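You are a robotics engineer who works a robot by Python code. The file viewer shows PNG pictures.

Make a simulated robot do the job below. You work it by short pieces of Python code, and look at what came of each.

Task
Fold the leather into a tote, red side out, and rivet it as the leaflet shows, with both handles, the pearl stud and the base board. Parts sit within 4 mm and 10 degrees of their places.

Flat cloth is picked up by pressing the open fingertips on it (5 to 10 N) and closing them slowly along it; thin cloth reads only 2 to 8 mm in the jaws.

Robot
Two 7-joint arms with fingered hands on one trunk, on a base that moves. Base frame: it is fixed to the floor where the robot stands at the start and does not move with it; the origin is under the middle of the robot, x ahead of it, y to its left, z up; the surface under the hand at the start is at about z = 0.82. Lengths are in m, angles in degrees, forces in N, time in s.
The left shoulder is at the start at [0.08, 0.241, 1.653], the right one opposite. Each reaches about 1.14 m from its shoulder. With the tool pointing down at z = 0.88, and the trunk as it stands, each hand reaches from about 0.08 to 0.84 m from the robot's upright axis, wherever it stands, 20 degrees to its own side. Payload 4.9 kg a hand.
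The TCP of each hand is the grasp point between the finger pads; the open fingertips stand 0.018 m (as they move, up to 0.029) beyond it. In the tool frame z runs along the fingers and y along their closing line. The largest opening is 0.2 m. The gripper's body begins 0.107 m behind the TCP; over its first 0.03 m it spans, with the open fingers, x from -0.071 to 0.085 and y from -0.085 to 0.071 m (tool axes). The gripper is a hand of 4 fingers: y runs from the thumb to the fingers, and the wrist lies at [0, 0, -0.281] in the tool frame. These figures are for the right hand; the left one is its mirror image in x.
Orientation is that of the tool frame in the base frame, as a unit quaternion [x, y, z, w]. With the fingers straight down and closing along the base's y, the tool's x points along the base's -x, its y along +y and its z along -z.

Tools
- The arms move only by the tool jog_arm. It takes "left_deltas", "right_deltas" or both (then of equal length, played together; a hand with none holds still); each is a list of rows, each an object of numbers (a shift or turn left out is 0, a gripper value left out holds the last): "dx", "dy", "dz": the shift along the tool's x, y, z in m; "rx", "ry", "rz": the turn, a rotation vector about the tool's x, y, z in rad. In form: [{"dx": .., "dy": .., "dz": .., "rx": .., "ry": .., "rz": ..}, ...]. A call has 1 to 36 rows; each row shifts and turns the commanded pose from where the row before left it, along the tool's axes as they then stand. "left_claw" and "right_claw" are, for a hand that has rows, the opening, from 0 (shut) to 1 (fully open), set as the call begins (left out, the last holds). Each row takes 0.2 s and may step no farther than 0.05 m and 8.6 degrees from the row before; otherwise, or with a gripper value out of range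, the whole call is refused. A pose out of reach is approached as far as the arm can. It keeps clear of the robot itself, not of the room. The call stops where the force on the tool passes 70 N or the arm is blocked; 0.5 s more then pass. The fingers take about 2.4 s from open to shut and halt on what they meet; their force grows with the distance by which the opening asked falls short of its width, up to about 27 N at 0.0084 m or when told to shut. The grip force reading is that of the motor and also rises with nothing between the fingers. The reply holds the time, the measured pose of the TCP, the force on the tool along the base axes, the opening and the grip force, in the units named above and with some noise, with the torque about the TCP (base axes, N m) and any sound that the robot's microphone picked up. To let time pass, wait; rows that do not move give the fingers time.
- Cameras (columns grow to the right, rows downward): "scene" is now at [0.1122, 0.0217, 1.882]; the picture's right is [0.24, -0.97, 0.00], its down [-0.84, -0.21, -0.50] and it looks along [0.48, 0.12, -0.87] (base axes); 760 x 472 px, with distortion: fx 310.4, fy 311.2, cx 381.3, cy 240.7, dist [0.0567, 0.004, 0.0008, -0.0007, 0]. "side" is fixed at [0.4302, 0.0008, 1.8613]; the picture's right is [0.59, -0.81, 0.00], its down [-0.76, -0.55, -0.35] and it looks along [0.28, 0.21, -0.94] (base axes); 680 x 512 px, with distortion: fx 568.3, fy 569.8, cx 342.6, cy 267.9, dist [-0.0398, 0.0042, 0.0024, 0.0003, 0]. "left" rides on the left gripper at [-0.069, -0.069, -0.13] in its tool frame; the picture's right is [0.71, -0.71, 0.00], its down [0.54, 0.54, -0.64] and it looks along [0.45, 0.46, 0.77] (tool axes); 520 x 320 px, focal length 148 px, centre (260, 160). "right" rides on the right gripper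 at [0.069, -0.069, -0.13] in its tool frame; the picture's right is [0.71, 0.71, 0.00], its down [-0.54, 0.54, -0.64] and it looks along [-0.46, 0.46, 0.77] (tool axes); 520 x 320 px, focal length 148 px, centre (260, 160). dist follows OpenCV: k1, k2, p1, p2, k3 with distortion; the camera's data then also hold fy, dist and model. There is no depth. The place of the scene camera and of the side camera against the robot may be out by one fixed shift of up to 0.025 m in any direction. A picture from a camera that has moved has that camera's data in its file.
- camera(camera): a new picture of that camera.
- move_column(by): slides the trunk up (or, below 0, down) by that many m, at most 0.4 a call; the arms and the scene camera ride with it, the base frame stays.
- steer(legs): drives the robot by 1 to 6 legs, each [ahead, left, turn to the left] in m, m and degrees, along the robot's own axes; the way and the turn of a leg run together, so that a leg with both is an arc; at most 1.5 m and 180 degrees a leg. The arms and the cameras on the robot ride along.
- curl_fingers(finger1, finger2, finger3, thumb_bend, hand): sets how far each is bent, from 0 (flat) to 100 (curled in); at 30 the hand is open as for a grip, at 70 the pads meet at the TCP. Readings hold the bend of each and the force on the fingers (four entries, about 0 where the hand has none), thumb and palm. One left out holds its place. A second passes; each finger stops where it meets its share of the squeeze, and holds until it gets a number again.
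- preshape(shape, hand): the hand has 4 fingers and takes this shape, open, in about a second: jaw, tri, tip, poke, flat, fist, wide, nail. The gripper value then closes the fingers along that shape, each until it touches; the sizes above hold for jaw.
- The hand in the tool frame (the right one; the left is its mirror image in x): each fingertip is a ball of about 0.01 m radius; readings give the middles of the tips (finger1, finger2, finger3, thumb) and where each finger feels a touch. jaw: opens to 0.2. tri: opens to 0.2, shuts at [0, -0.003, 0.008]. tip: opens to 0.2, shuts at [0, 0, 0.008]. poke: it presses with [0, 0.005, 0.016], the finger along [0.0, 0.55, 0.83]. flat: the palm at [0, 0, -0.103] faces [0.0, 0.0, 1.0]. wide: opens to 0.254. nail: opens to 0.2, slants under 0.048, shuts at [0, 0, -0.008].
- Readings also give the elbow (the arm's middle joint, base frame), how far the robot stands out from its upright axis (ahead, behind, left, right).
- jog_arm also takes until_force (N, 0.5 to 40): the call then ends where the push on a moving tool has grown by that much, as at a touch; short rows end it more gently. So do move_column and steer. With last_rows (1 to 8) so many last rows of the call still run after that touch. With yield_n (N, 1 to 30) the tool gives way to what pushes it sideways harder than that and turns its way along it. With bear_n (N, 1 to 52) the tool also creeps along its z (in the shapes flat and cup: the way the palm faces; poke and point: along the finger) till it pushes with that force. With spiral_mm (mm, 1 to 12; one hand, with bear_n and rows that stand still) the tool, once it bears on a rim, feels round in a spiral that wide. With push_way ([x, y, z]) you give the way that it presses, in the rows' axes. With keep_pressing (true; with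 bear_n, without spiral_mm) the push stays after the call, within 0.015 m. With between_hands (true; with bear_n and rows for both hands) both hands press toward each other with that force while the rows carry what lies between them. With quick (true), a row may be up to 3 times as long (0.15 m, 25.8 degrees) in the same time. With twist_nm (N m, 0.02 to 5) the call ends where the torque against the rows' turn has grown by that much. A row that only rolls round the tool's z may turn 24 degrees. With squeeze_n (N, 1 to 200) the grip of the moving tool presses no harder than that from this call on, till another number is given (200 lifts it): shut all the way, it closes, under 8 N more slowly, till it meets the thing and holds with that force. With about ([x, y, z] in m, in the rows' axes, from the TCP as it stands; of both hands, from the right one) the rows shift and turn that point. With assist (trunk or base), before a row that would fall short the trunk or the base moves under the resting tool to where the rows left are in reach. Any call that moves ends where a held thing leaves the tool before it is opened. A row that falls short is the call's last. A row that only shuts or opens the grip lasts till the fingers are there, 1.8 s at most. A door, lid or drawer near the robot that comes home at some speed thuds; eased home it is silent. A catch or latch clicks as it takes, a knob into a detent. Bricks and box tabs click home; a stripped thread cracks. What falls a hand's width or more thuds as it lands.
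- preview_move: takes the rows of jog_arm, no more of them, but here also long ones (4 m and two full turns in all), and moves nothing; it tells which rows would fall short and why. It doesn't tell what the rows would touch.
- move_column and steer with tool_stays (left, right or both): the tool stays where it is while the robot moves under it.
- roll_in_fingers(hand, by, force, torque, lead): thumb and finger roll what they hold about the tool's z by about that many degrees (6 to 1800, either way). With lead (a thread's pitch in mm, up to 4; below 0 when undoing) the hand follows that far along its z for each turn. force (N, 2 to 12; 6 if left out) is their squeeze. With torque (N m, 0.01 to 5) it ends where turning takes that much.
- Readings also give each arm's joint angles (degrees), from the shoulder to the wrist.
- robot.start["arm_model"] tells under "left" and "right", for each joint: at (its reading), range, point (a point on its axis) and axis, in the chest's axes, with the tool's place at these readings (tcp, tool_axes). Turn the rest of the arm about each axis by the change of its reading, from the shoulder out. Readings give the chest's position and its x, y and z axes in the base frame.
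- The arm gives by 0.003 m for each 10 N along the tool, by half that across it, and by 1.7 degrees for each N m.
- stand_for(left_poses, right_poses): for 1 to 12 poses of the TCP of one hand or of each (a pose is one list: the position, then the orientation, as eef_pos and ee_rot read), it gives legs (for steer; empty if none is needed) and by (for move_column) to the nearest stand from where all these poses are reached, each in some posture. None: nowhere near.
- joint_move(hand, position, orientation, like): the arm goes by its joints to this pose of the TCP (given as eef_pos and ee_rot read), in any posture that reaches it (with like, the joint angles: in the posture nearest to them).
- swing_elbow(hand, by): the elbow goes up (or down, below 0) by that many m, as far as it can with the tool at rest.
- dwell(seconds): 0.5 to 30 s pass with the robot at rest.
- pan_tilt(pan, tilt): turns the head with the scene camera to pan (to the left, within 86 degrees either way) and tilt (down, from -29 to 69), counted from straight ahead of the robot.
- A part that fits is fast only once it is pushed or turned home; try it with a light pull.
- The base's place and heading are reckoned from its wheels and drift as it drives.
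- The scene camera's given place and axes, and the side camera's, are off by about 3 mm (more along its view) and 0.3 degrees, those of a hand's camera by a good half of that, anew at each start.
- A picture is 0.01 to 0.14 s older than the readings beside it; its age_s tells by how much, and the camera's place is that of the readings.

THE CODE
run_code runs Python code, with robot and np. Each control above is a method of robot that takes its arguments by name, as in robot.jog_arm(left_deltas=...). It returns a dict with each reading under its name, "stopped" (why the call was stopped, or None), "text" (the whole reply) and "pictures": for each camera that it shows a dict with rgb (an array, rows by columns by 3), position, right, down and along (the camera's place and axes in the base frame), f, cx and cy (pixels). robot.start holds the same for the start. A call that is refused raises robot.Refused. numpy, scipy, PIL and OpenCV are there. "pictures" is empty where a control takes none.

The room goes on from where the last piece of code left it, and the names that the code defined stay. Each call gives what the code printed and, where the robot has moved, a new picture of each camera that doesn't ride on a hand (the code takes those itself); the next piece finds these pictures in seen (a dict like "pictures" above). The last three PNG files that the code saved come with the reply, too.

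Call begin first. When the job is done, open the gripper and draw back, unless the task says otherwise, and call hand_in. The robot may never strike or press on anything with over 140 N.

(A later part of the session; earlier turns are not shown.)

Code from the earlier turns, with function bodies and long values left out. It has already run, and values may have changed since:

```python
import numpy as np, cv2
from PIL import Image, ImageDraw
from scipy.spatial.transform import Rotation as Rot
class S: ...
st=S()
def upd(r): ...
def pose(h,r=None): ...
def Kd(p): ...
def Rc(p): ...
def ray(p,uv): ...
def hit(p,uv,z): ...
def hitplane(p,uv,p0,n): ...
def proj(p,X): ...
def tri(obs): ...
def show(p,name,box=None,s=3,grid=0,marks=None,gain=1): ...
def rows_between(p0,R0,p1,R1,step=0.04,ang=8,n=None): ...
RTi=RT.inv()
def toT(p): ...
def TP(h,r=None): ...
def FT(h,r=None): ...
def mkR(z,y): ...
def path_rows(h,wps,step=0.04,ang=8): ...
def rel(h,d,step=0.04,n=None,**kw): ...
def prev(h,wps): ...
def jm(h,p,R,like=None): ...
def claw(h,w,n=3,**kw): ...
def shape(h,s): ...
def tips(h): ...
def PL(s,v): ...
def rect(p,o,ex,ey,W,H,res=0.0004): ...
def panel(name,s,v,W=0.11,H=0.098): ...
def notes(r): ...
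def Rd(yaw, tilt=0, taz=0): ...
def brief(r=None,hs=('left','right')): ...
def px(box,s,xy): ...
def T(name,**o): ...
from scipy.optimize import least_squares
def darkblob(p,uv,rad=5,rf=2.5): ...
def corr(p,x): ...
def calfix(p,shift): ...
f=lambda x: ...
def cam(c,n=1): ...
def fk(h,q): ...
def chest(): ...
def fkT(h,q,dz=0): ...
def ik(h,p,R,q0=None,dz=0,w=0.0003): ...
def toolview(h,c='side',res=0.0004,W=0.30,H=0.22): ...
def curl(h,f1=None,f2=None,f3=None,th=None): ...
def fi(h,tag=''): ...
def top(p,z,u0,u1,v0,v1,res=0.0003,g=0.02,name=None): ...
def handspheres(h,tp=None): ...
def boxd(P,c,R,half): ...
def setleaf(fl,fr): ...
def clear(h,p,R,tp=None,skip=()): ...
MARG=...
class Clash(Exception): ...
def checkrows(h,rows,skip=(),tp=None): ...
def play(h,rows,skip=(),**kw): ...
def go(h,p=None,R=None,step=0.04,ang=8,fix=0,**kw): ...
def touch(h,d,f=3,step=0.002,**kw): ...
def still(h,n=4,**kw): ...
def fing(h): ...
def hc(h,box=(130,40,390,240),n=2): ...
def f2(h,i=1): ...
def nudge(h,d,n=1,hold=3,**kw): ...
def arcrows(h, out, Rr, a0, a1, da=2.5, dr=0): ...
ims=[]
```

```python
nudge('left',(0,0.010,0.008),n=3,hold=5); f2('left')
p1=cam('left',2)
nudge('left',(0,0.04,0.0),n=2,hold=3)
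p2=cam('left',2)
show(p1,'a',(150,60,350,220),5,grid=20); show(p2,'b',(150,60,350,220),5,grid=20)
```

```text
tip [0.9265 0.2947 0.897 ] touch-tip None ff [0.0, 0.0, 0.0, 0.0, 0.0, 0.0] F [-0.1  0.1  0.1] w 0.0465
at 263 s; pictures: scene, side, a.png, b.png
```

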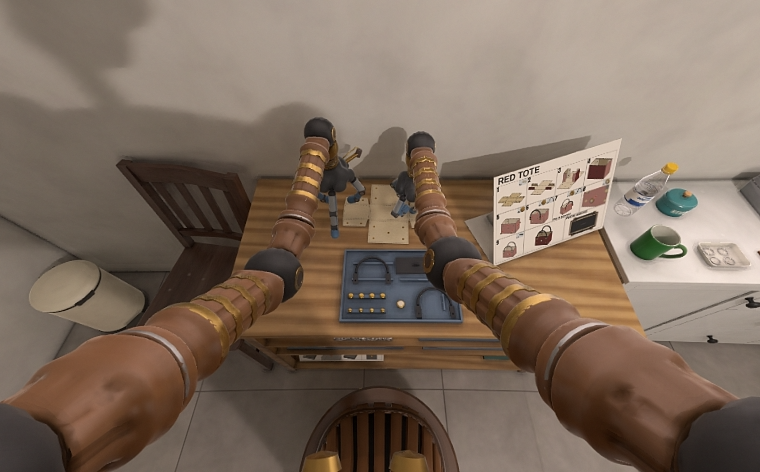

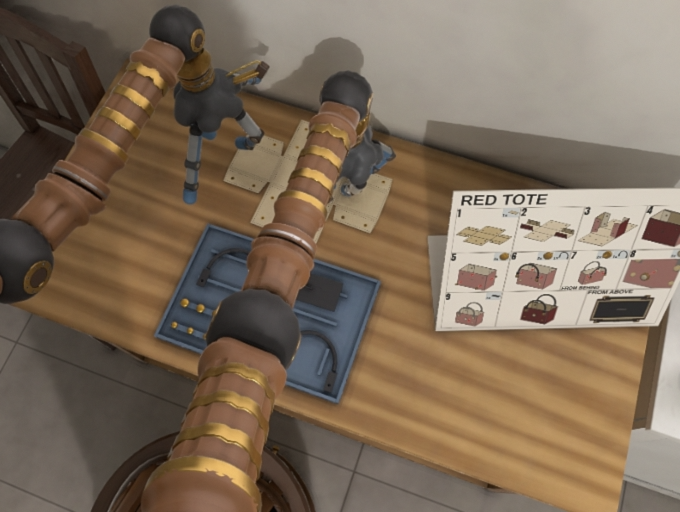

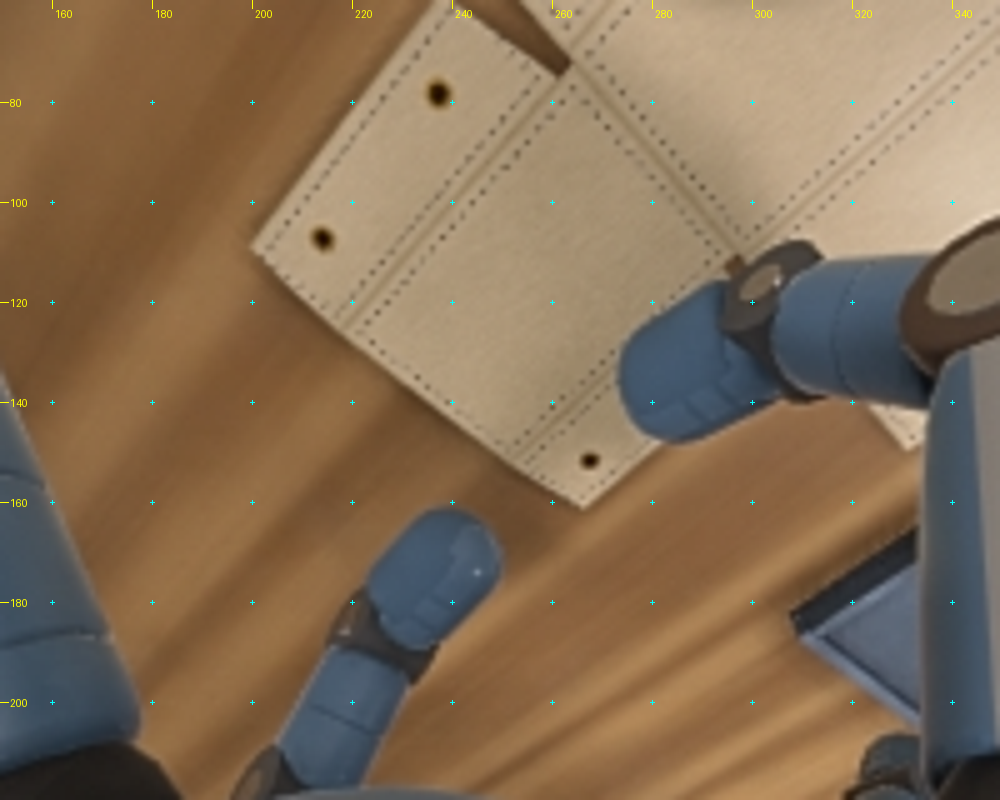

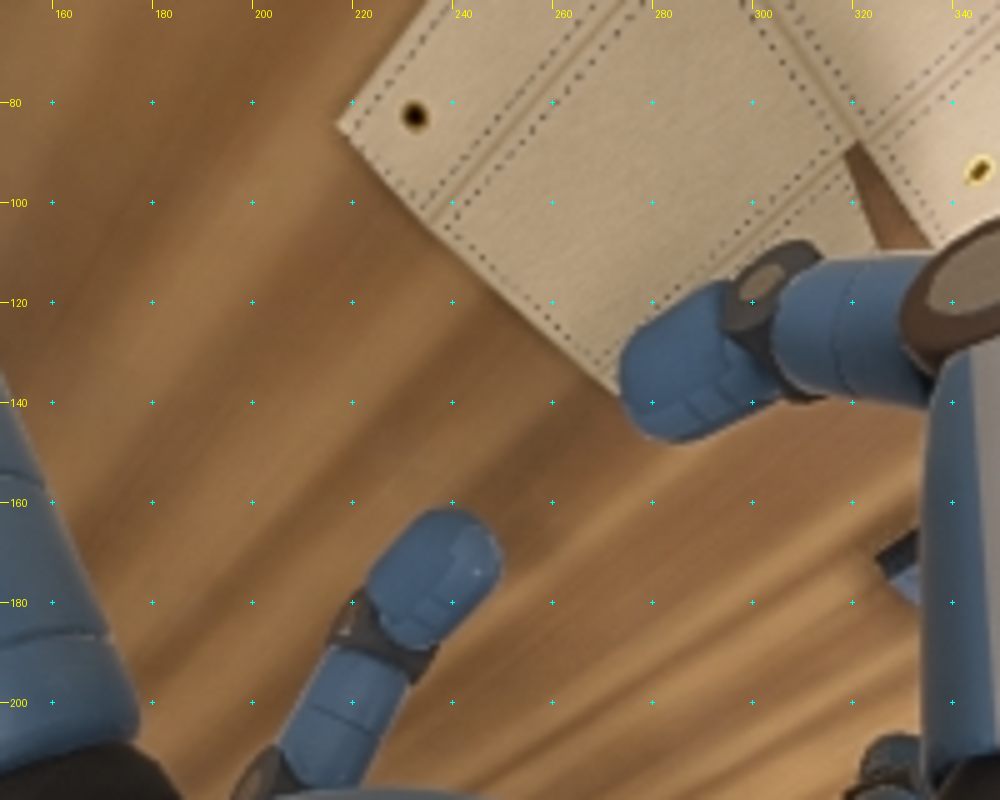

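```python
h4=r'''
LM=dict(u=0.934,v=0.139,yaw=-1.7,F=0,B=0,L=0,R=0,LF=0,LB=0,RF=0,RB=0,z=0.8215)
HA,HB,HL,EA,FL,TK=0.036,0.0697,0.094,0.033,0.032,0.0013
def lmodel(m):
    """returns dict of points (mid-surface) and the inner normal of each panel"""
    R0=Rot.from_euler('z',m['yaw'],degrees=True)
    if 'roll' in m: R0=R0*Rot.from_euler('y',m.get('pitch',0),degrees=True)*Rot.from_euler('x',m['roll'],degrees=True)
    o=np.array([m['u'],m['v'],m['z']]); a,b,c=R0.as_matrix().T
    P={};N={};poly={}
    cs=lambda k:(np.cos(np.radians(m[k])),np.sin(np.radians(m[k])))
    poly['base']=[o+i*HA*a+j*HB*b for i,j in((1,1),(1,-1),(-1,-1),(-1,1))];N['base']=c
    for k,sg in(('F',-1),('B',1)):
        co,si=cs(k); d=sg*a*co+c*si; N[k]=-sg*a*si+c*co; h=o+sg*HA*a
        for nm,s in(('L',0.0278),('U',0.0757)):
            for sd,j in(('L',1),('R',-1)): P[k+'_'+nm+sd]=h+s*d+j*0.0507*b
        if k=='F': P['F_C']=h+0.052*d
        poly[k]=[h+HB*b,h+HB*b+HL*d,h-HB*b+HL*d,h-HB*b]; P[k+'_cL']=poly[k][1];P[k+'_cR']=poly[k][2]
    for k,sg in(('L',1),('R',-1)):
        co,si=cs(k); d=sg*b*co+c*si; n=-sg*b*si+c*co; N[k]=n; h=o+sg*HB*b
        poly[k]=[h+EA*a,h+EA*a+HL*d,h-EA*a+HL*d,h-EA*a];P[k+'_cB']=poly[k][1];P[k+'_cF']=poly[k][2]
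        for f,s2 in(('F',-1),('B',1)):
            co,si=cs(k+f); e=s2*a*co+n*si; N[k+f]=-s2*a*si+n*co; g=h+s2*EA*a
            P[k+f+'_L']=g+0.0277*d+0.0192*e; P[k+f+'_U']=g+0.0756*d+0.0192*e
            poly[k+f]=[g+0.005*d,g+0.0115*d+FL*e,g+0.0905*d+FL*e,g+HL*d]; P[k+f+'_cL']=poly[k+f][1];P[k+f+'_cU']=poly[k+f][2]
    return P,N,poly
def lpt(M,k,p):
    P,N,_=M; n=N[k.split('_')[0]]
    return P[k]+n*TK*np.sign((p['position']-P[k])@n)
def lfit(obs,free,m=None,verbose=True):
    m=dict(LM if m is None else m); sc=lambda k:1000 if k in('u','v','z') else 1
    def f(x):
        mm=dict(m); mm.update({k:v/sc(k) for k,v in zip(free,x)}); M=lmodel(mm)
        return np.concatenate([proj(p,lpt(M,k,p))[0]-np.array(uv) for p,k,uv in obs]+[(x-x0)*0.01])
    x0=np.array([m[k]*sc(k) for k in free],float)
    s=least_squares(f,x0,loss='soft_l1',f_scale=0.7); m.update({k:float(v/sc(k)) for k,v in zip(free,s.x)})
    e=np.linalg.norm(s.fun[:2*len(obs)].reshape(-1,2),axis=1)
    if verbose: print({k:round(m[k],4 if sc(k)>1 else 1) for k in free},'err',e.round(1))
    return m
def overlay(p,name,box=None,s=4,m=None,grid=20,gain=1,extra=None):
    M=lmodel(m or LM); box=box or (0,0,p['rgb'].shape[1],p['rgb'].shape[0])
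    show(p,name,box,s,grid=grid,gain=gain); im=Image.open(name+'.png'); d=ImageDraw.Draw(im)
    cv=lambda X:[((u-box[0]+.5)*s,(v-box[1]+.5)*s) for u,v in proj(p,X)]
    for k,pl in M[2].items():
        pl=np.array(pl)
        if ((pl-p['position'])@p['along']).min()>0.02: q=cv(pl); d.line(q+q[:1],fill=(0,255,0))
    for k in M[0]:
        if '_c' not in k and (M[0][k]-p['position'])@p['along']>0.02:
            x,y=cv(lpt(M,k,p))[0]; d.ellipse([x-2,y-2,x+2,y+2],outline=(255,0,255))
    if extra is not None:
        for x,y in cv(np.array(extra)): d.line([x-4,y,x+4,y],fill=(255,0,0)); d.line([x,y-4,x,y+4],fill=(255,0,0))
    im.save(name+'.png')
def autoobs(p,keys=None,rad=4,m=None):
    M=lmodel(m or LM); out=[]
    for k in (keys or [k for k in M[0] if '_c' not in k]):
        X=lpt(M,k,p)
        if (X-p['position'])@p['along']<0.03: continue
        b=darkblob(p,proj(p,X)[0],rad)
        if b is not None: out.append((p,k,b))
    return out
'''
open('h4.py','w').write(h4); exec(h4)
b=((150,60),5)
ob=[(p1,'LB_L',px(*b,(438,93))),(p1,'LB_U',px(*b,(322,238))),(p1,'LF_U',px(*b,(590,461))),(p2,'LB_U',px(*b,(415,116))),(p2,'F_LL',px(*b,(979,170))),(p1,'LB_cU',px(*b,(249,246))),(p1,'LF_cU',px(*b,(583,509)))]
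ob+=autoobs(p1,['B_LL','B_UL','F_LL','F_UL'])+autoobs(p2,['B_LL','B_UL','F_UL'])
LM['L']=25
LM=lfit(ob,['u','v','yaw','L','LF','LB'])
overlay(p2,'a',(120,0,420,220),4)
```

```text
{'u': 0.9301, 'v': 0.137, 'yaw': -1.8, 'L': 3.0, 'LF': -1.4, 'LB': -1.8} err [0.3 0.2 0.1 0.3 0.3 0.1 0.2 0.1]
at 263 s; pictures: a.png
```

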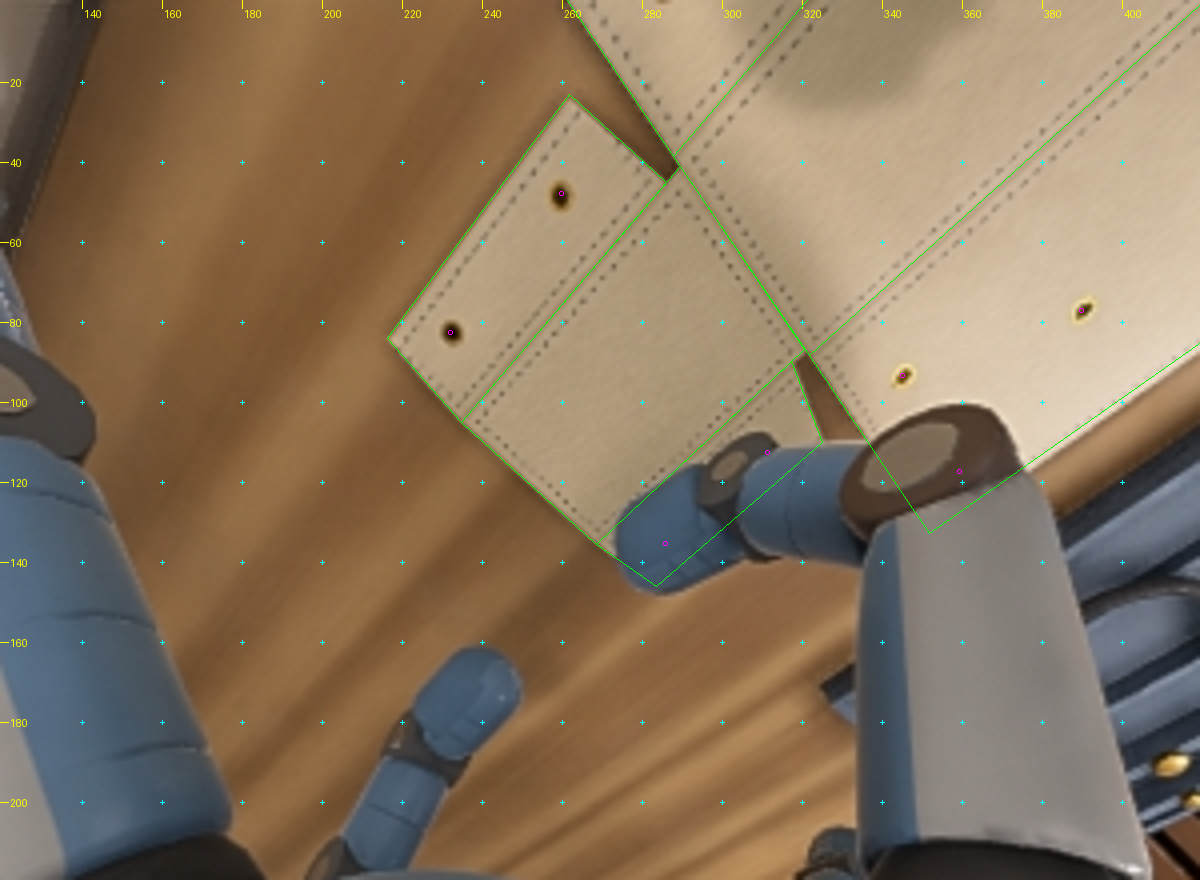

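```python
rel('right',(0,0,0.03))
go('right',(0.925,0.0,0.865),Rd(-45,25,45),fix=1)
print(clear('right',*TP('right')))
r=touch('right',(0,0,-0.03),3,0.001); r=still('right',6,bear_n=15,keep_pressing=True); fing('right')
go('left',(0.928,0.292,0.835),Rd(-1.8,5,-90),fix=1)
r=touch('left',(0,0,-0.014),2,0.001); r=still('left',4,bear_n=2); f2('left')
r=touch('left',(0,-0.02,0),5,0.001); still('left',3); f2('left')
show(hc('left'),'a',s=4)
```

```text
{'wall': 0.10784556349353447, 'table': 0.026634680758563824, 'tray': 0.08851094206589936, 'chairback': 0.5924352543378479, 'cabinet': 0.4906110570124353, 'leaflet': 0.024562557208868144, 'leafbase': 0.10823132642085208, 'other': 0.16388607252064205}
  >>stopped in row 29 (right hand): the force on the tool changed by as much as was asked; the commanded pose now lies on the row's line, as far along as the tool got
  ff [0.0, 0.1, 0.0, 0.0, 12.0, 0.0] w 0.0 gf 0.1 meanF [-2.3 -2.2  8.2] p [0.931  0.0068 0.8375] tips [[0.9406, 0.0165, 0.8874], [0.9348, 0.0106, 0.8324]] touch [None, None, None, [0.9383, 0.0133, 0.8223]]
  >>stopped in row 15 (left hand): the force on the tool changed by as much as was asked; the commanded pose now lies on the row's line, as far along as the tool got
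  tip [0.929  0.3222 0.8294] touch-tip [ 0.5 -0.2 -9.4] ff [0.0, 3.5, 0.0, 0.1, 0.0, 0.1] F [0.4 0.4 1.9] w 0.046
  >>stopped in row 21 (left hand): the force on the tool changed by as much as was asked; the commanded pose now lies on the row's line, as far along as the tool got
  tip [0.9297 0.3076 0.8306] touch-tip [  0.5  -4.2 -10.2] ff [0.0, 9.5, 0.1, 0.0, 0.1, 0.0] F [0.2 4.8 3.1] w 0.046
at 286 s; pictures: scene, side, a.png
```

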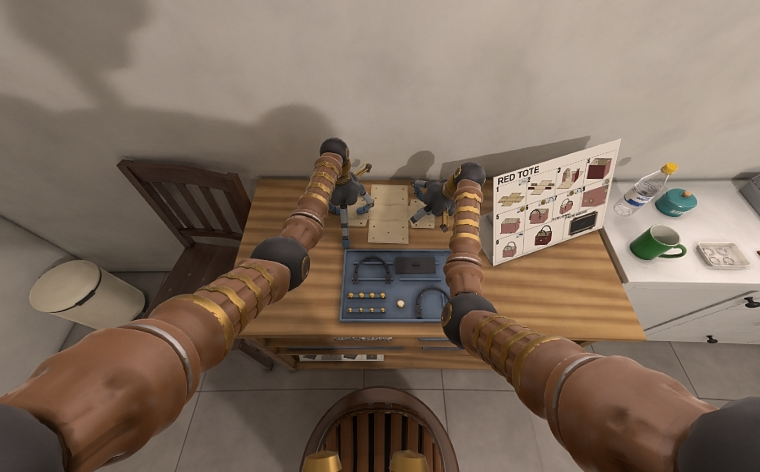

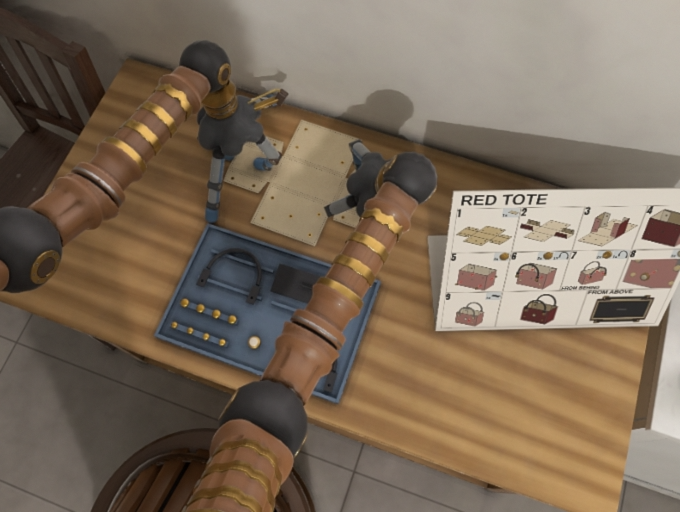

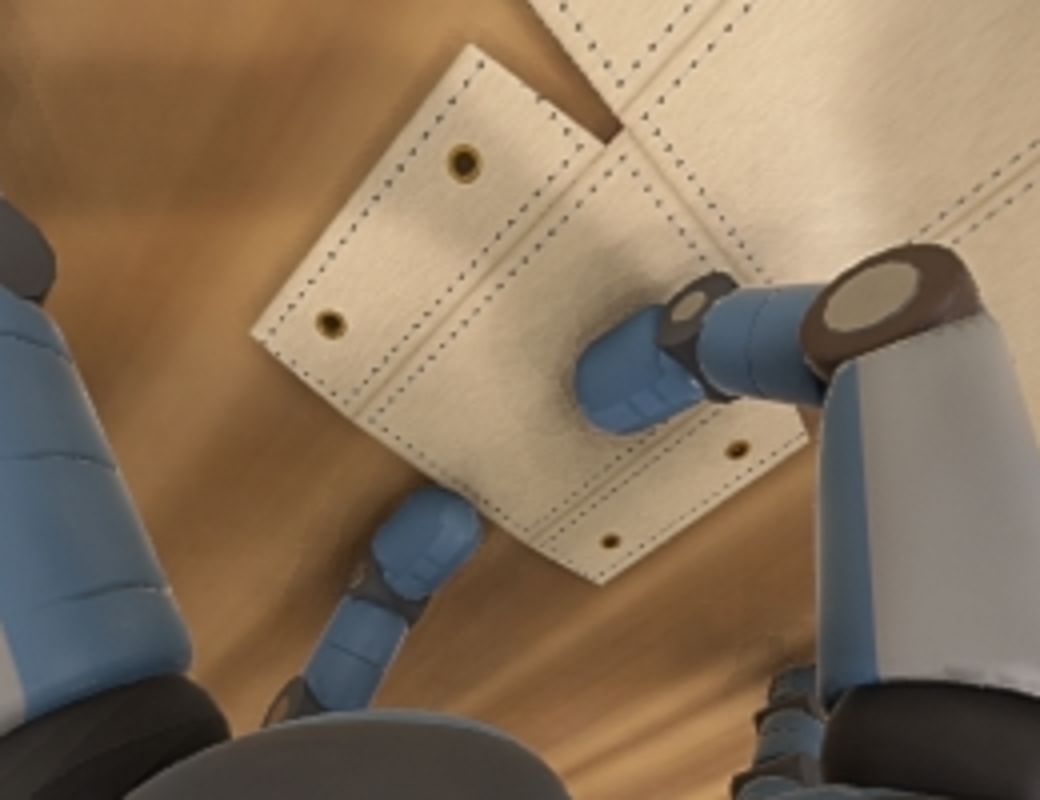

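```python
def meanF(h): return RTi.apply(st.r.get(h+'_mean force',st.r[h+'_ft_force']))
def hinge(k,m=None):
    m=m or LM; R0=Rot.from_euler('z',m['yaw'],degrees=True); a,b,c=R0.as_matrix().T; o=np.array([m['u'],m['v'],m['z']])
    return {'L':(o+HB*b,b),'R':(o-HB*b,-b),'F':(o-HA*a,-a),'B':(o+HA*a,a)}[k]
def nailarc(h,i,hp,out,a1,Fd=6,da=8,a0=0,kf=3000.,pic=None):
    a=a0; Z=np.array([0,0,1.])
    while a<a1-0.5:
        e=tips(h)[i]-out*0.0075-Z*0.0085-hp; rr=np.hypot(e@out,e@Z); 
        d=out*np.cos(np.radians(a))+Z*np.sin(np.radians(a)); F=meanF(h); Fa=F@d
        dr=float(np.clip((Fa-Fd)/kf,-0.001,0.002)) if a>a0 or a0>0 else 0
        b=min(a1,a+da)
        r=play(h,arcrows(h,out,rr,a,b,dr=dr)+[dict(dx=0)]*3)
        a=b; d=out*np.cos(np.radians(a))+Z*np.sin(np.radians(a)); n=-out*np.sin(np.radians(a))+Z*np.cos(np.radians(a)); F=meanF(h)
        e=tips(h)[i]-out*0.0075-Z*0.0085-hp
        print('a %.0f meas %.1f r %.4f Fa %.1f Fn %.1f ff %s'%(a,np.degrees(np.arctan2(e@Z,e@out)),np.hypot(e@out,e@Z),F@d,F@n,st.r[h+'_finger forces']))
        if pic is not None: pic.append(hc(h,(150,60,350,220),1))
        if r['stopped'] or (F@d<1.0 and a>10): print('lost?'); return a
    return a
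def sheet(ims,name,cols=4,s=2.2):
    ims=list(ims)
    while len(ims)%cols: ims.append(np.zeros_like(ims[0]))
    show(np.vstack([np.hstack(ims[i:i+cols]) for i in range(0,len(ims),cols)]),name,s=s)
nudge('left',(0,-0.0006,0.0012))
hp,out=hinge('L'); ims=[]
a=nailarc('left',1,hp,out,96,pic=ims); sheet(ims,'a')
```

```text
a 8 meas 7.1 r 0.0938 Fa 5.6 Fn -0.3 ff [0.0, 5.7, 0.0, 0.0, 0.1, 0.0]
a 16 meas 14.5 r 0.0942 Fa 6.3 Fn -0.2 ff [0.1, 6.3, 0.0, 0.0, 0.0, 0.1]
a 24 meas 23.4 r 0.0933 Fa 6.9 Fn -0.2 ff [0.0, 7.1, 0.0, 0.0, 0.0, 0.0]
a 32 meas 32.2 r 0.0938 Fa 7.6 Fn -0.2 ff [0.0, 7.8, 0.0, 0.1, 0.0, 0.1]
a 40 meas 40.3 r 0.0940 Fa 6.2 Fn -0.5 ff [0.1, 6.1, 0.0, 0.0, 0.0, 0.1]
a 48 meas 47.7 r 0.0938 Fa 4.4 Fn -0.4 ff [0.0, 4.5, 0.0, 0.0, 0.0, 0.0]
a 56 meas 56.0 r 0.0942 Fa 4.9 Fn 0.1 ff [0.0, 5.1, 0.0, 0.0, 0.1, 0.1]
a 64 meas 64.7 r 0.0949 Fa 4.9 Fn 0.2 ff [0.1, 5.1, 0.1, 0.0, 0.0, 0.0]
a 72 meas 74.2 r 0.0952 Fa 4.5 Fn -0.2 ff [0.0, 5.1, 0.0, 0.1, 0.0, 0.1]
a 80 meas 81.3 r 0.0951 Fa 6.6 Fn 0.1 ff [0.0, 6.8, 0.0, 0.0, 0.0, 0.0]
a 88 meas 89.6 r 0.0945 Fa 5.6 Fn -0.0 ff [0.0, 5.4, 0.1, 0.1, 0.0, 0.1]
a 96 meas 97.6 r 0.0958 Fa 4.5 Fn 0.2 ff [0.0, 5.2, 0.0, 0.0, 0.0, 0.0]
at 309 s; pictures: scene, side, a.png
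```

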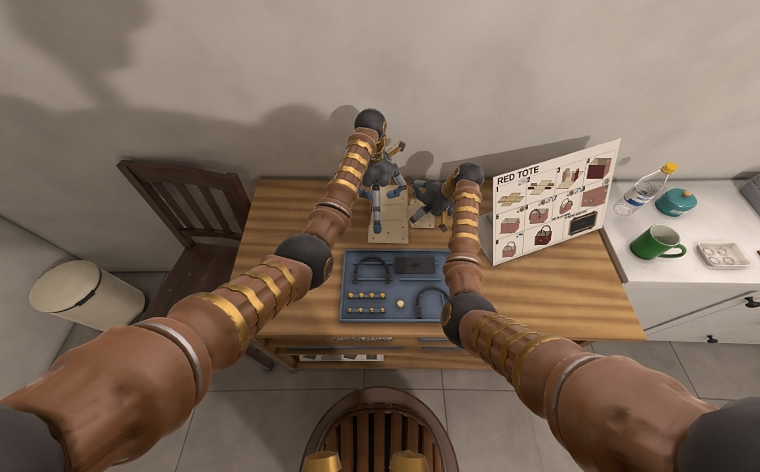

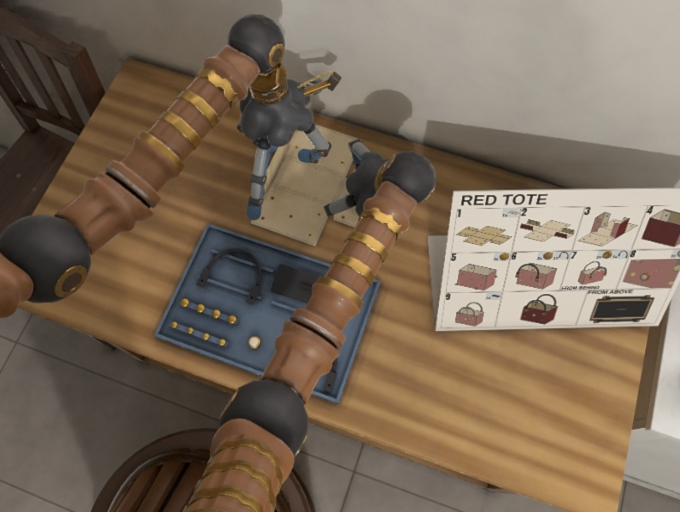

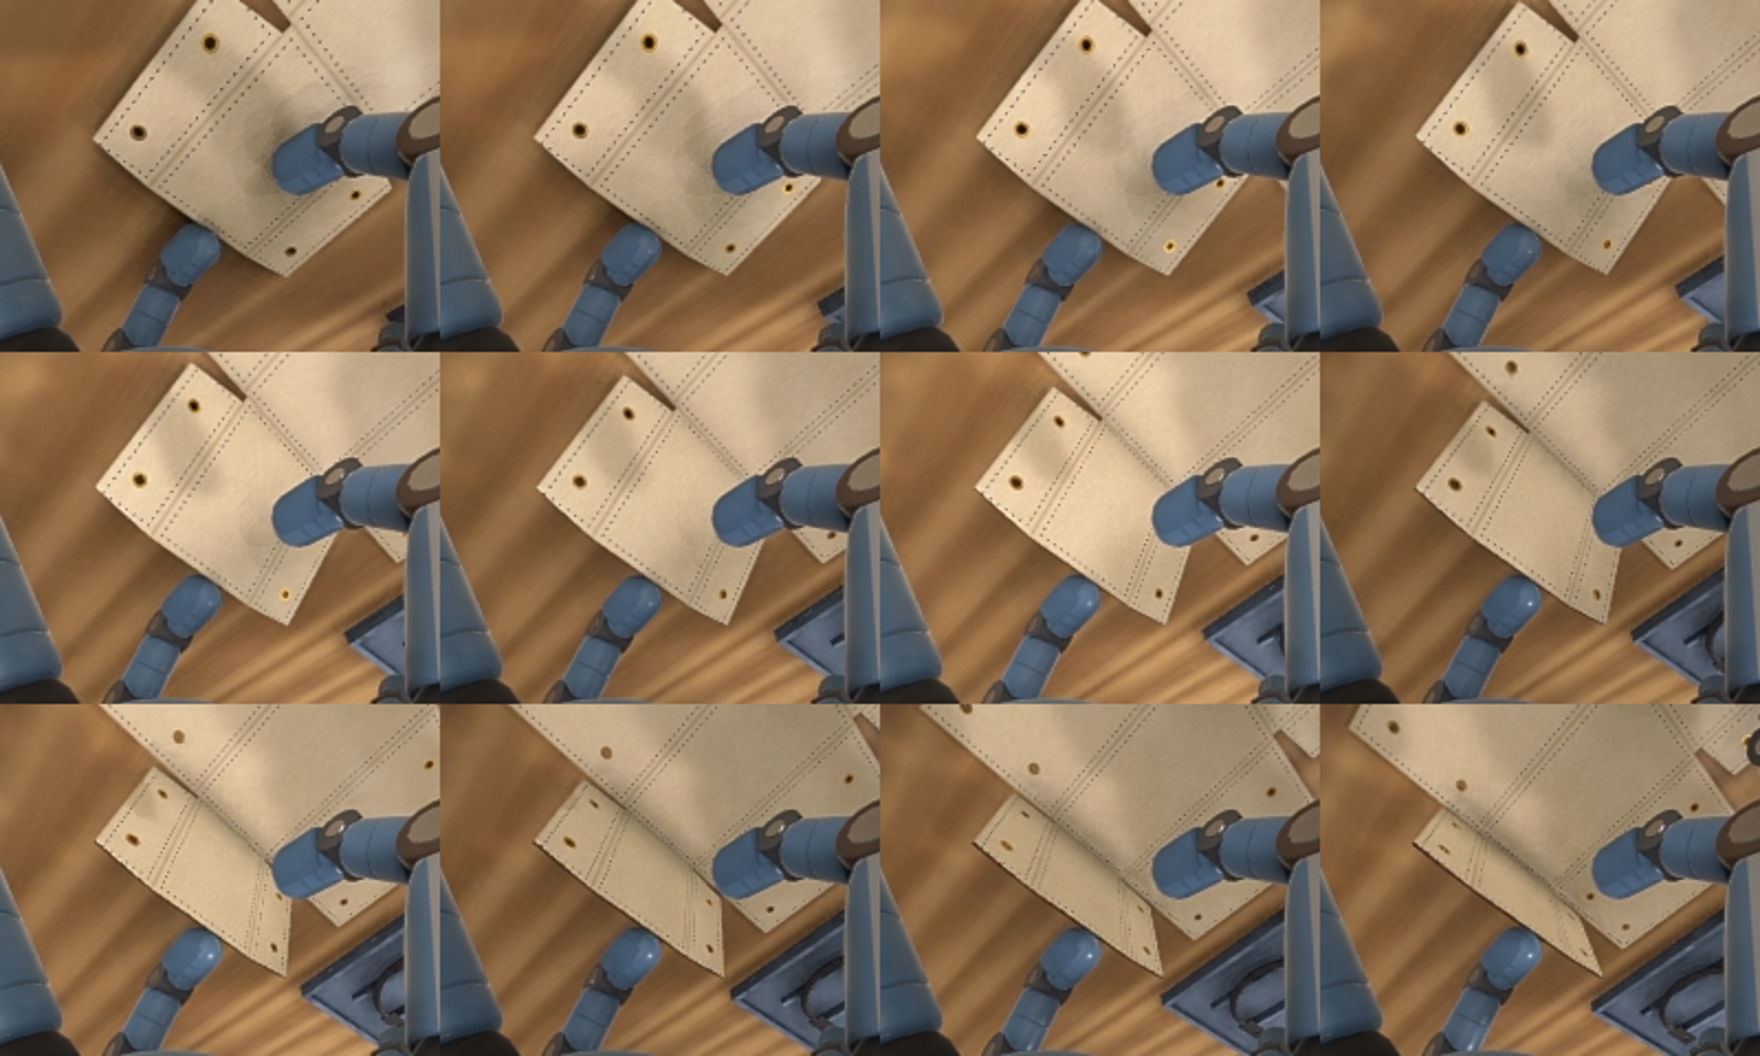

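```python
nudge('left',(0,0,0.008),hold=1); pa=cam('left'); still('left',5); pb=cam('left'); upd(robot.dwell(seconds=5)); pc=cam('left',2)
sheet([p['rgb'][20:240,120:380] for p in(pa,pb,pc)],'b',3,2.3)
show(pc,'a',(150,60,350,220),5,grid=20)
```

```text
at 316 s; pictures: scene, side, b.png, a.png
```

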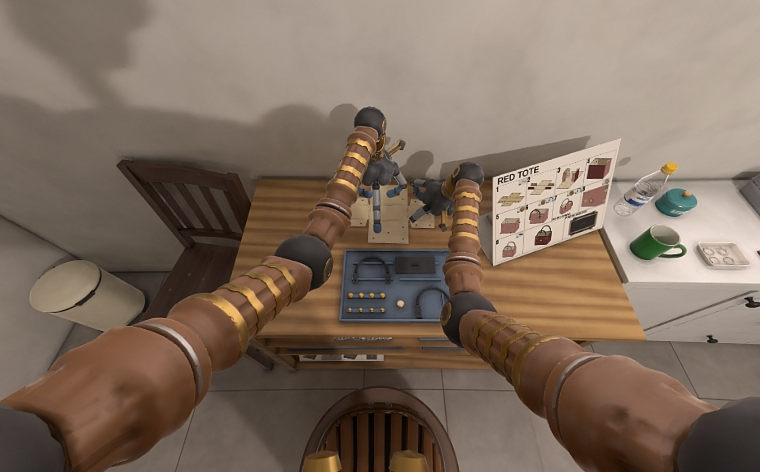

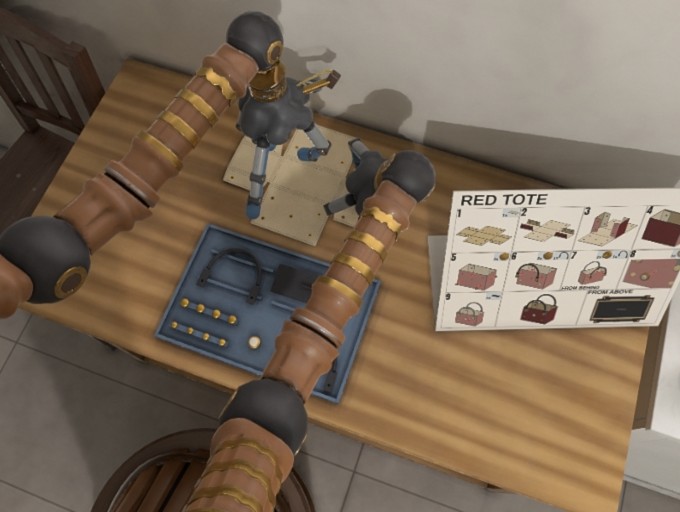

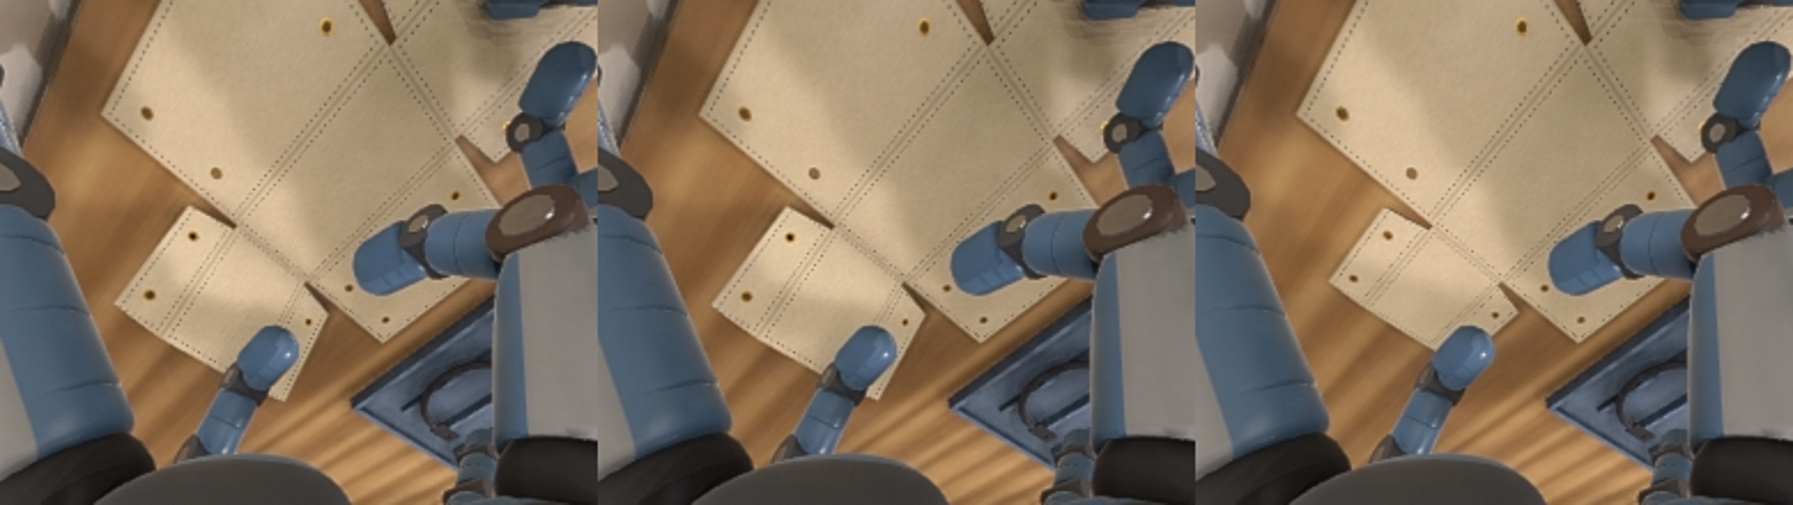

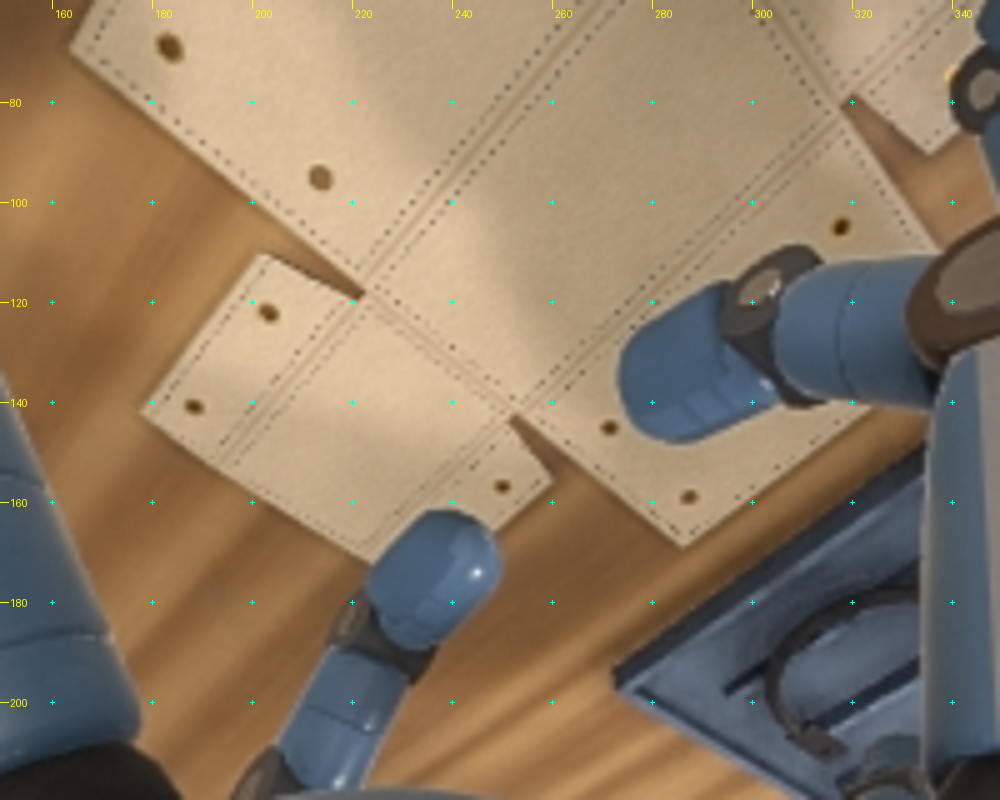

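```python
def scanfit(p,key,keys,rng,m=None):
    best=[]
    g=cv2.GaussianBlur(p['rgb'][...,2].astype(np.float32),(0,0),1.0); g=g/cv2.medianBlur(p['rgb'][...,2],15).clip(1)
    for a in rng:
        mm=dict(m or LM); mm[key]=a; M=lmodel(mm)
        uv=np.array([proj(p,lpt(M,k,p))[0] for k in keys]).astype(np.float32)
        best.append(cv2.remap(g.astype(np.float32),uv[None,:,0],uv[None,:,1],cv2.INTER_LINEAR,borderValue=1).mean())
    return rng[int(np.argmin(best))],min(best)
for p in (pa,pb,pc):
    m=dict(LM); m['L']=scanfit(p,'L',['LB_L','LB_U','LF_L'],np.arange(-2,100,1.))[0]
    m=lfit(autoobs(p,['B_LL','B_UL','F_LL','F_UL','F_LR','B_LR','LB_L','LB_U','LF_L'],m=m),['u','v','yaw','L'],m=m); print(p['age_s'])
LM=m
```

```text
{'u': 0.9293, 'v': 0.1368, 'yaw': -1.5, 'L': 97.1} err [0.4 0.5 0.7 0.8 0.9 0.4 2.2]
0.034
{'u': 0.9292, 'v': 0.1369, 'yaw': -1.5, 'L': 96.7} err [0.3 0.5 0.7 0.8 0.8 0.4 2.4]
0.024
{'u': 0.929, 'v': 0.1369, 'yaw': -1.4, 'L': 2.9} err [0.3 0.6 0.5 0.6 0.7 0.4 0.4 0.3 0.5]
0.028
at 316 s; pictures: none, as the robot has not moved
```

```python
for p in (pa,pb):
    ob=[(p,k,darkblob(p,px((120,20),2.3,xy),3)) for k,xy in (('LB_L',(193,236)),('LB_U',(150,295)),('LF_L',(308,322)))]
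    m=dict(LM);m['L']=45; lfit([o for o in ob if o[2] is not None],['L'],m=m)
upd(robot.dwell(seconds=3)); pd_=cam('left',2)
m=lfit(autoobs(pd_,['B_LL','B_UL','F_LL','F_UL','F_LR','B_LR','LB_L','LB_U','LF_L']),['u','v','yaw','L'])
print(pa['rgb'].astype(int).__sub__(pb['rgb']).std())
```

```text
{'L': 45.9} err [0.2 0.4 1.2]
{'L': 41.0} err [0.3 0.7 0.9]
{'u': 0.929, 'v': 0.1368, 'yaw': -1.4, 'L': 2.9} err [0.4 0.6 0.5 0.7 0.7 0.5 0.4 0.3 0.5]
3.210100774982845
at 319 s; pictures: scene, side
```

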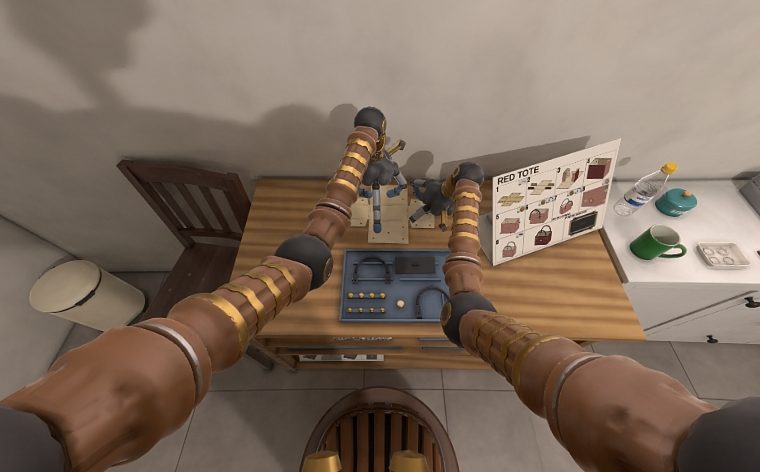

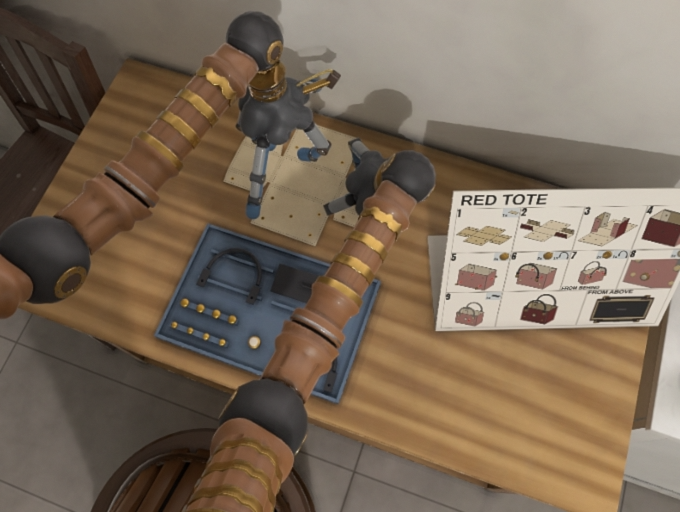

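```python
LM=lfit(autoobs(pd_)+autoobs(p2),['u','v','yaw','L','z']); 
LM=lfit(autoobs(pd_),['u','v','yaw','L'])
hp,out=hinge('L')
go('left',(0.928,0.292,0.90),Rd(-1.8,5,-90))
go('left',(0.930,0.292,0.832),Rd(-1.8,5,-90),fix=1)
r=touch('left',(0,0,-0.014),2,0.001); r=still('left',4,bear_n=2); f2('left')
r=touch('left',(0,-0.02,0),5,0.001); still('left',3); f2('left')
nudge('left',(0,-0.0006,0.0012))
a=nailarc('left',1,hp,out,90,da=10)
```

```text
{'u': 0.9295, 'v': 0.137, 'yaw': -1.5, 'L': 1.7, 'z': 0.8223} err [0.7 0.8 0.6 0.3 0.4 0.3 0.7 0.5 0.4 0.6 0.3 0.1 0.4 0.7 0.9]
{'u': 0.9291, 'v': 0.1367, 'yaw': -1.4, 'L': 2.2} err [0.4 0.5 0.5 0.3 0.3 0.4 0.4 0.3 0.2]
Traceback (most recent call last):
  File "code42", line 6, in <module>
    go('left',(0.930,0.292,0.832),Rd(-1.8,5,-90),fix=1)
    ~~^^^^^^^^^^^^^^^^^^^^^^^^^^^^^^^^^^^^^^^^^^^^^^^^^
Clash: left row 1/2: wall 0.0094 at [0.9281 0.2923 0.8657]
at 321 s; pictures: scene, side
```

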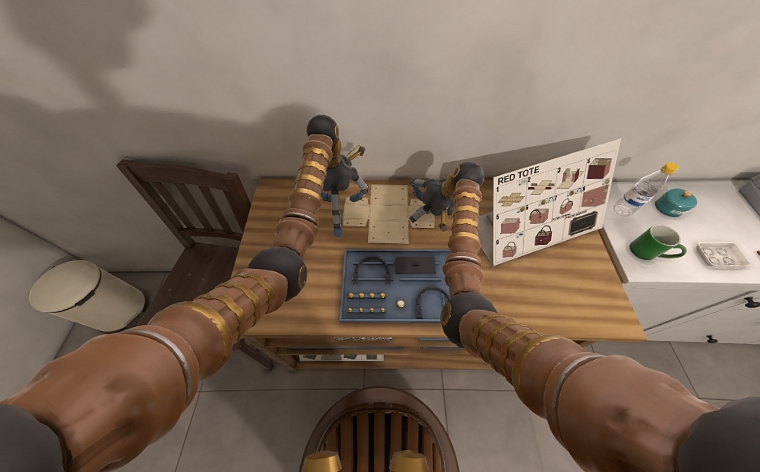

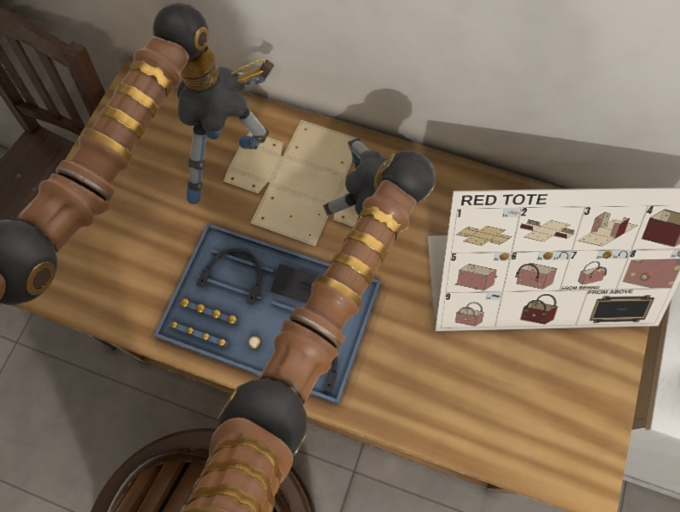

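```python
MARG['wall']=0.005
go('left',(0.928,0.292,0.832),Rd(-1.8,5,-90),fix=1)
r=touch('left',(0,0,-0.014),2,0.001); r=still('left',4,bear_n=2); f2('left')
r=touch('left',(0,-0.02,0),5,0.001); still('left',3); f2('left')
nudge('left',(0,-0.0006,0.0012))
a=nailarc('left',1,hp,out,90,da=10)
```

```text
>>stopped in row 12 (left hand): the force on the tool changed by as much as was asked; the commanded pose now lies on the row's line, as far along as the tool got
  tip [0.9287 0.3255 0.8287] touch-tip [ -0.5  -1.2 -10.7] ff [0.1, 1.8, 0.1, 0.0, 0.0, 0.1] F [0.1 0.6 1.6] w 0.046
  tip [0.9278 0.3084 0.8294] touch-tip [ 0.  -3.1 -9.7] ff [0.0, 5.7, 0.0, 0.0, 0.0, 0.1] F [-0.2  3.4  4.2] w 0.0464
a 10 meas 8.5 r 0.0932 Fa 5.6 Fn 0.0 ff [0.1, 5.8, 0.1, 0.1, 0.1, 0.1]
a 20 meas 18.4 r 0.0945 Fa 7.4 Fn -0.4 ff [0.0, 7.6, 0.0, 0.0, 0.1, 0.1]
a 30 meas 30.5 r 0.0938 Fa 8.8 Fn -0.2 ff [0.0, 8.9, 0.0, 0.0, 0.0, 0.0]
a 40 meas 40.2 r 0.0930 Fa 5.5 Fn 0.1 ff [0.0, 5.3, 0.0, 0.0, 0.0, 0.1]
a 50 meas 51.6 r 0.0936 Fa 3.4 Fn -0.4 ff [0.0, 3.5, 0.1, 0.0, 0.0, 0.1]
a 60 meas 60.4 r 0.0945 Fa 4.9 Fn -0.2 ff [0.1, 5.5, 0.0, 0.0, 0.0, 0.0]
a 70 meas 72.1 r 0.0935 Fa 6.0 Fn 0.1 ff [0.1, 5.9, 0.1, 0.0, 0.1, 0.0]
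a 80 meas 81.5 r 0.0945 Fa 3.9 Fn 0.2 ff [0.0, 3.6, 0.0, 0.1, 0.0, 0.1]
a 90 meas 92.7 r 0.0954 Fa 4.3 Fn 0.3 ff [0.1, 4.1, 0.0, 0.1, 0.1, 0.1]
at 348 s; pictures: scene, side
```

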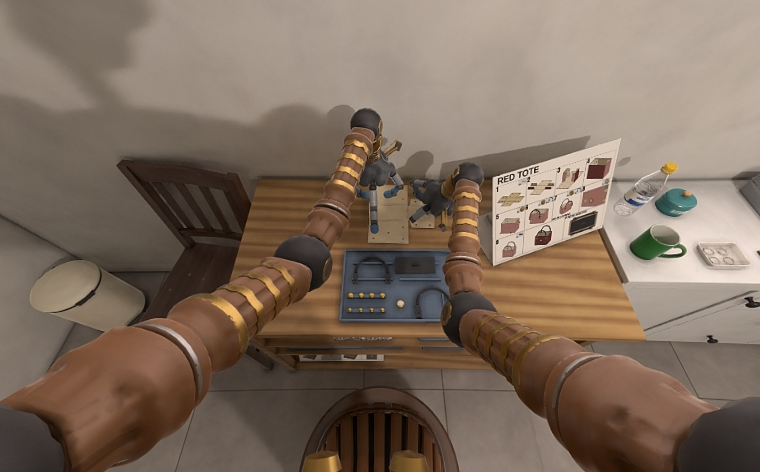

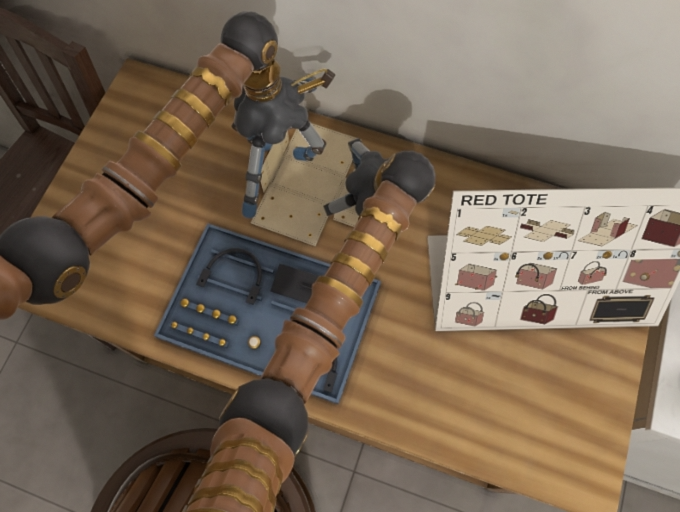

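```python
print(clear('left',*TP('left'))['other'])
def overarc(h,i,hp,out,a0,a1,pic=None,da=4,rmin=0.086):
    Z=np.array([0,0,1.]); a=a0
    while a<a1-0.5:
        e=tips(h)[i]-out*0.0075-Z*0.0085-hp; rr=np.hypot(e@out,e@Z)
        d=out*np.cos(np.radians(a))+Z*np.sin(np.radians(a)); Fa=meanF(h)@d
        dr=float(np.clip((Fa-4)/2500,-0.002,0.001)) if rr>rmin else 0
        b=min(a1,a+da); r=play(h,arcrows(h,out,rr,a,b,dr=dr)+[dict(dx=0)]*3); a=b
        e=tips(h)[i]-out*0.0075-Z*0.0085-hp; F=meanF(h); d=out*np.cos(np.radians(a))+Z*np.sin(np.radians(a))
        print('a %.0f meas %.1f r %.4f Fa %.1f ff %s'%(a,np.degrees(np.arctan2(e@Z,e@out)),np.hypot(e@out,e@Z),F@d,st.r[h+'_finger forces']))
        if pic is not None: pic.append(hc(h,(150,60,350,220),1))
    return a
ims=[]; overarc('left',1,hp,out,92,120,pic=ims); sheet(ims,'a')
```

```text
0.05840781735507773
a 96 meas 95.8 r 0.0956 Fa 4.3 ff [0.0, 4.0, 0.1, 0.1, 0.1, 0.1]
a 100 meas 99.8 r 0.0940 Fa 3.2 ff [0.1, 3.6, 0.0, 0.0, 0.0, 0.0]
a 104 meas 103.5 r 0.0921 Fa 0.7 ff [0.0, 0.1, 0.1, 0.0, 0.0, 0.0]
a 108 meas 107.6 r 0.0905 Fa 0.1 ff [0.0, 0.1, 0.0, 0.0, 0.0, 0.1]
a 112 meas 111.4 r 0.0889 Fa 0.1 ff [0.1, 0.1, 0.0, 0.0, 0.0, 0.1]
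a 116 meas 115.4 r 0.0880 Fa 0.0 ff [0.0, 0.0, 0.0, 0.0, 0.1, 0.0]
a 120 meas 119.7 r 0.0856 Fa 0.1 ff [0.1, 0.1, 0.0, 0.0, 0.0, 0.0]
at 358 s; pictures: scene, side, a.png
```

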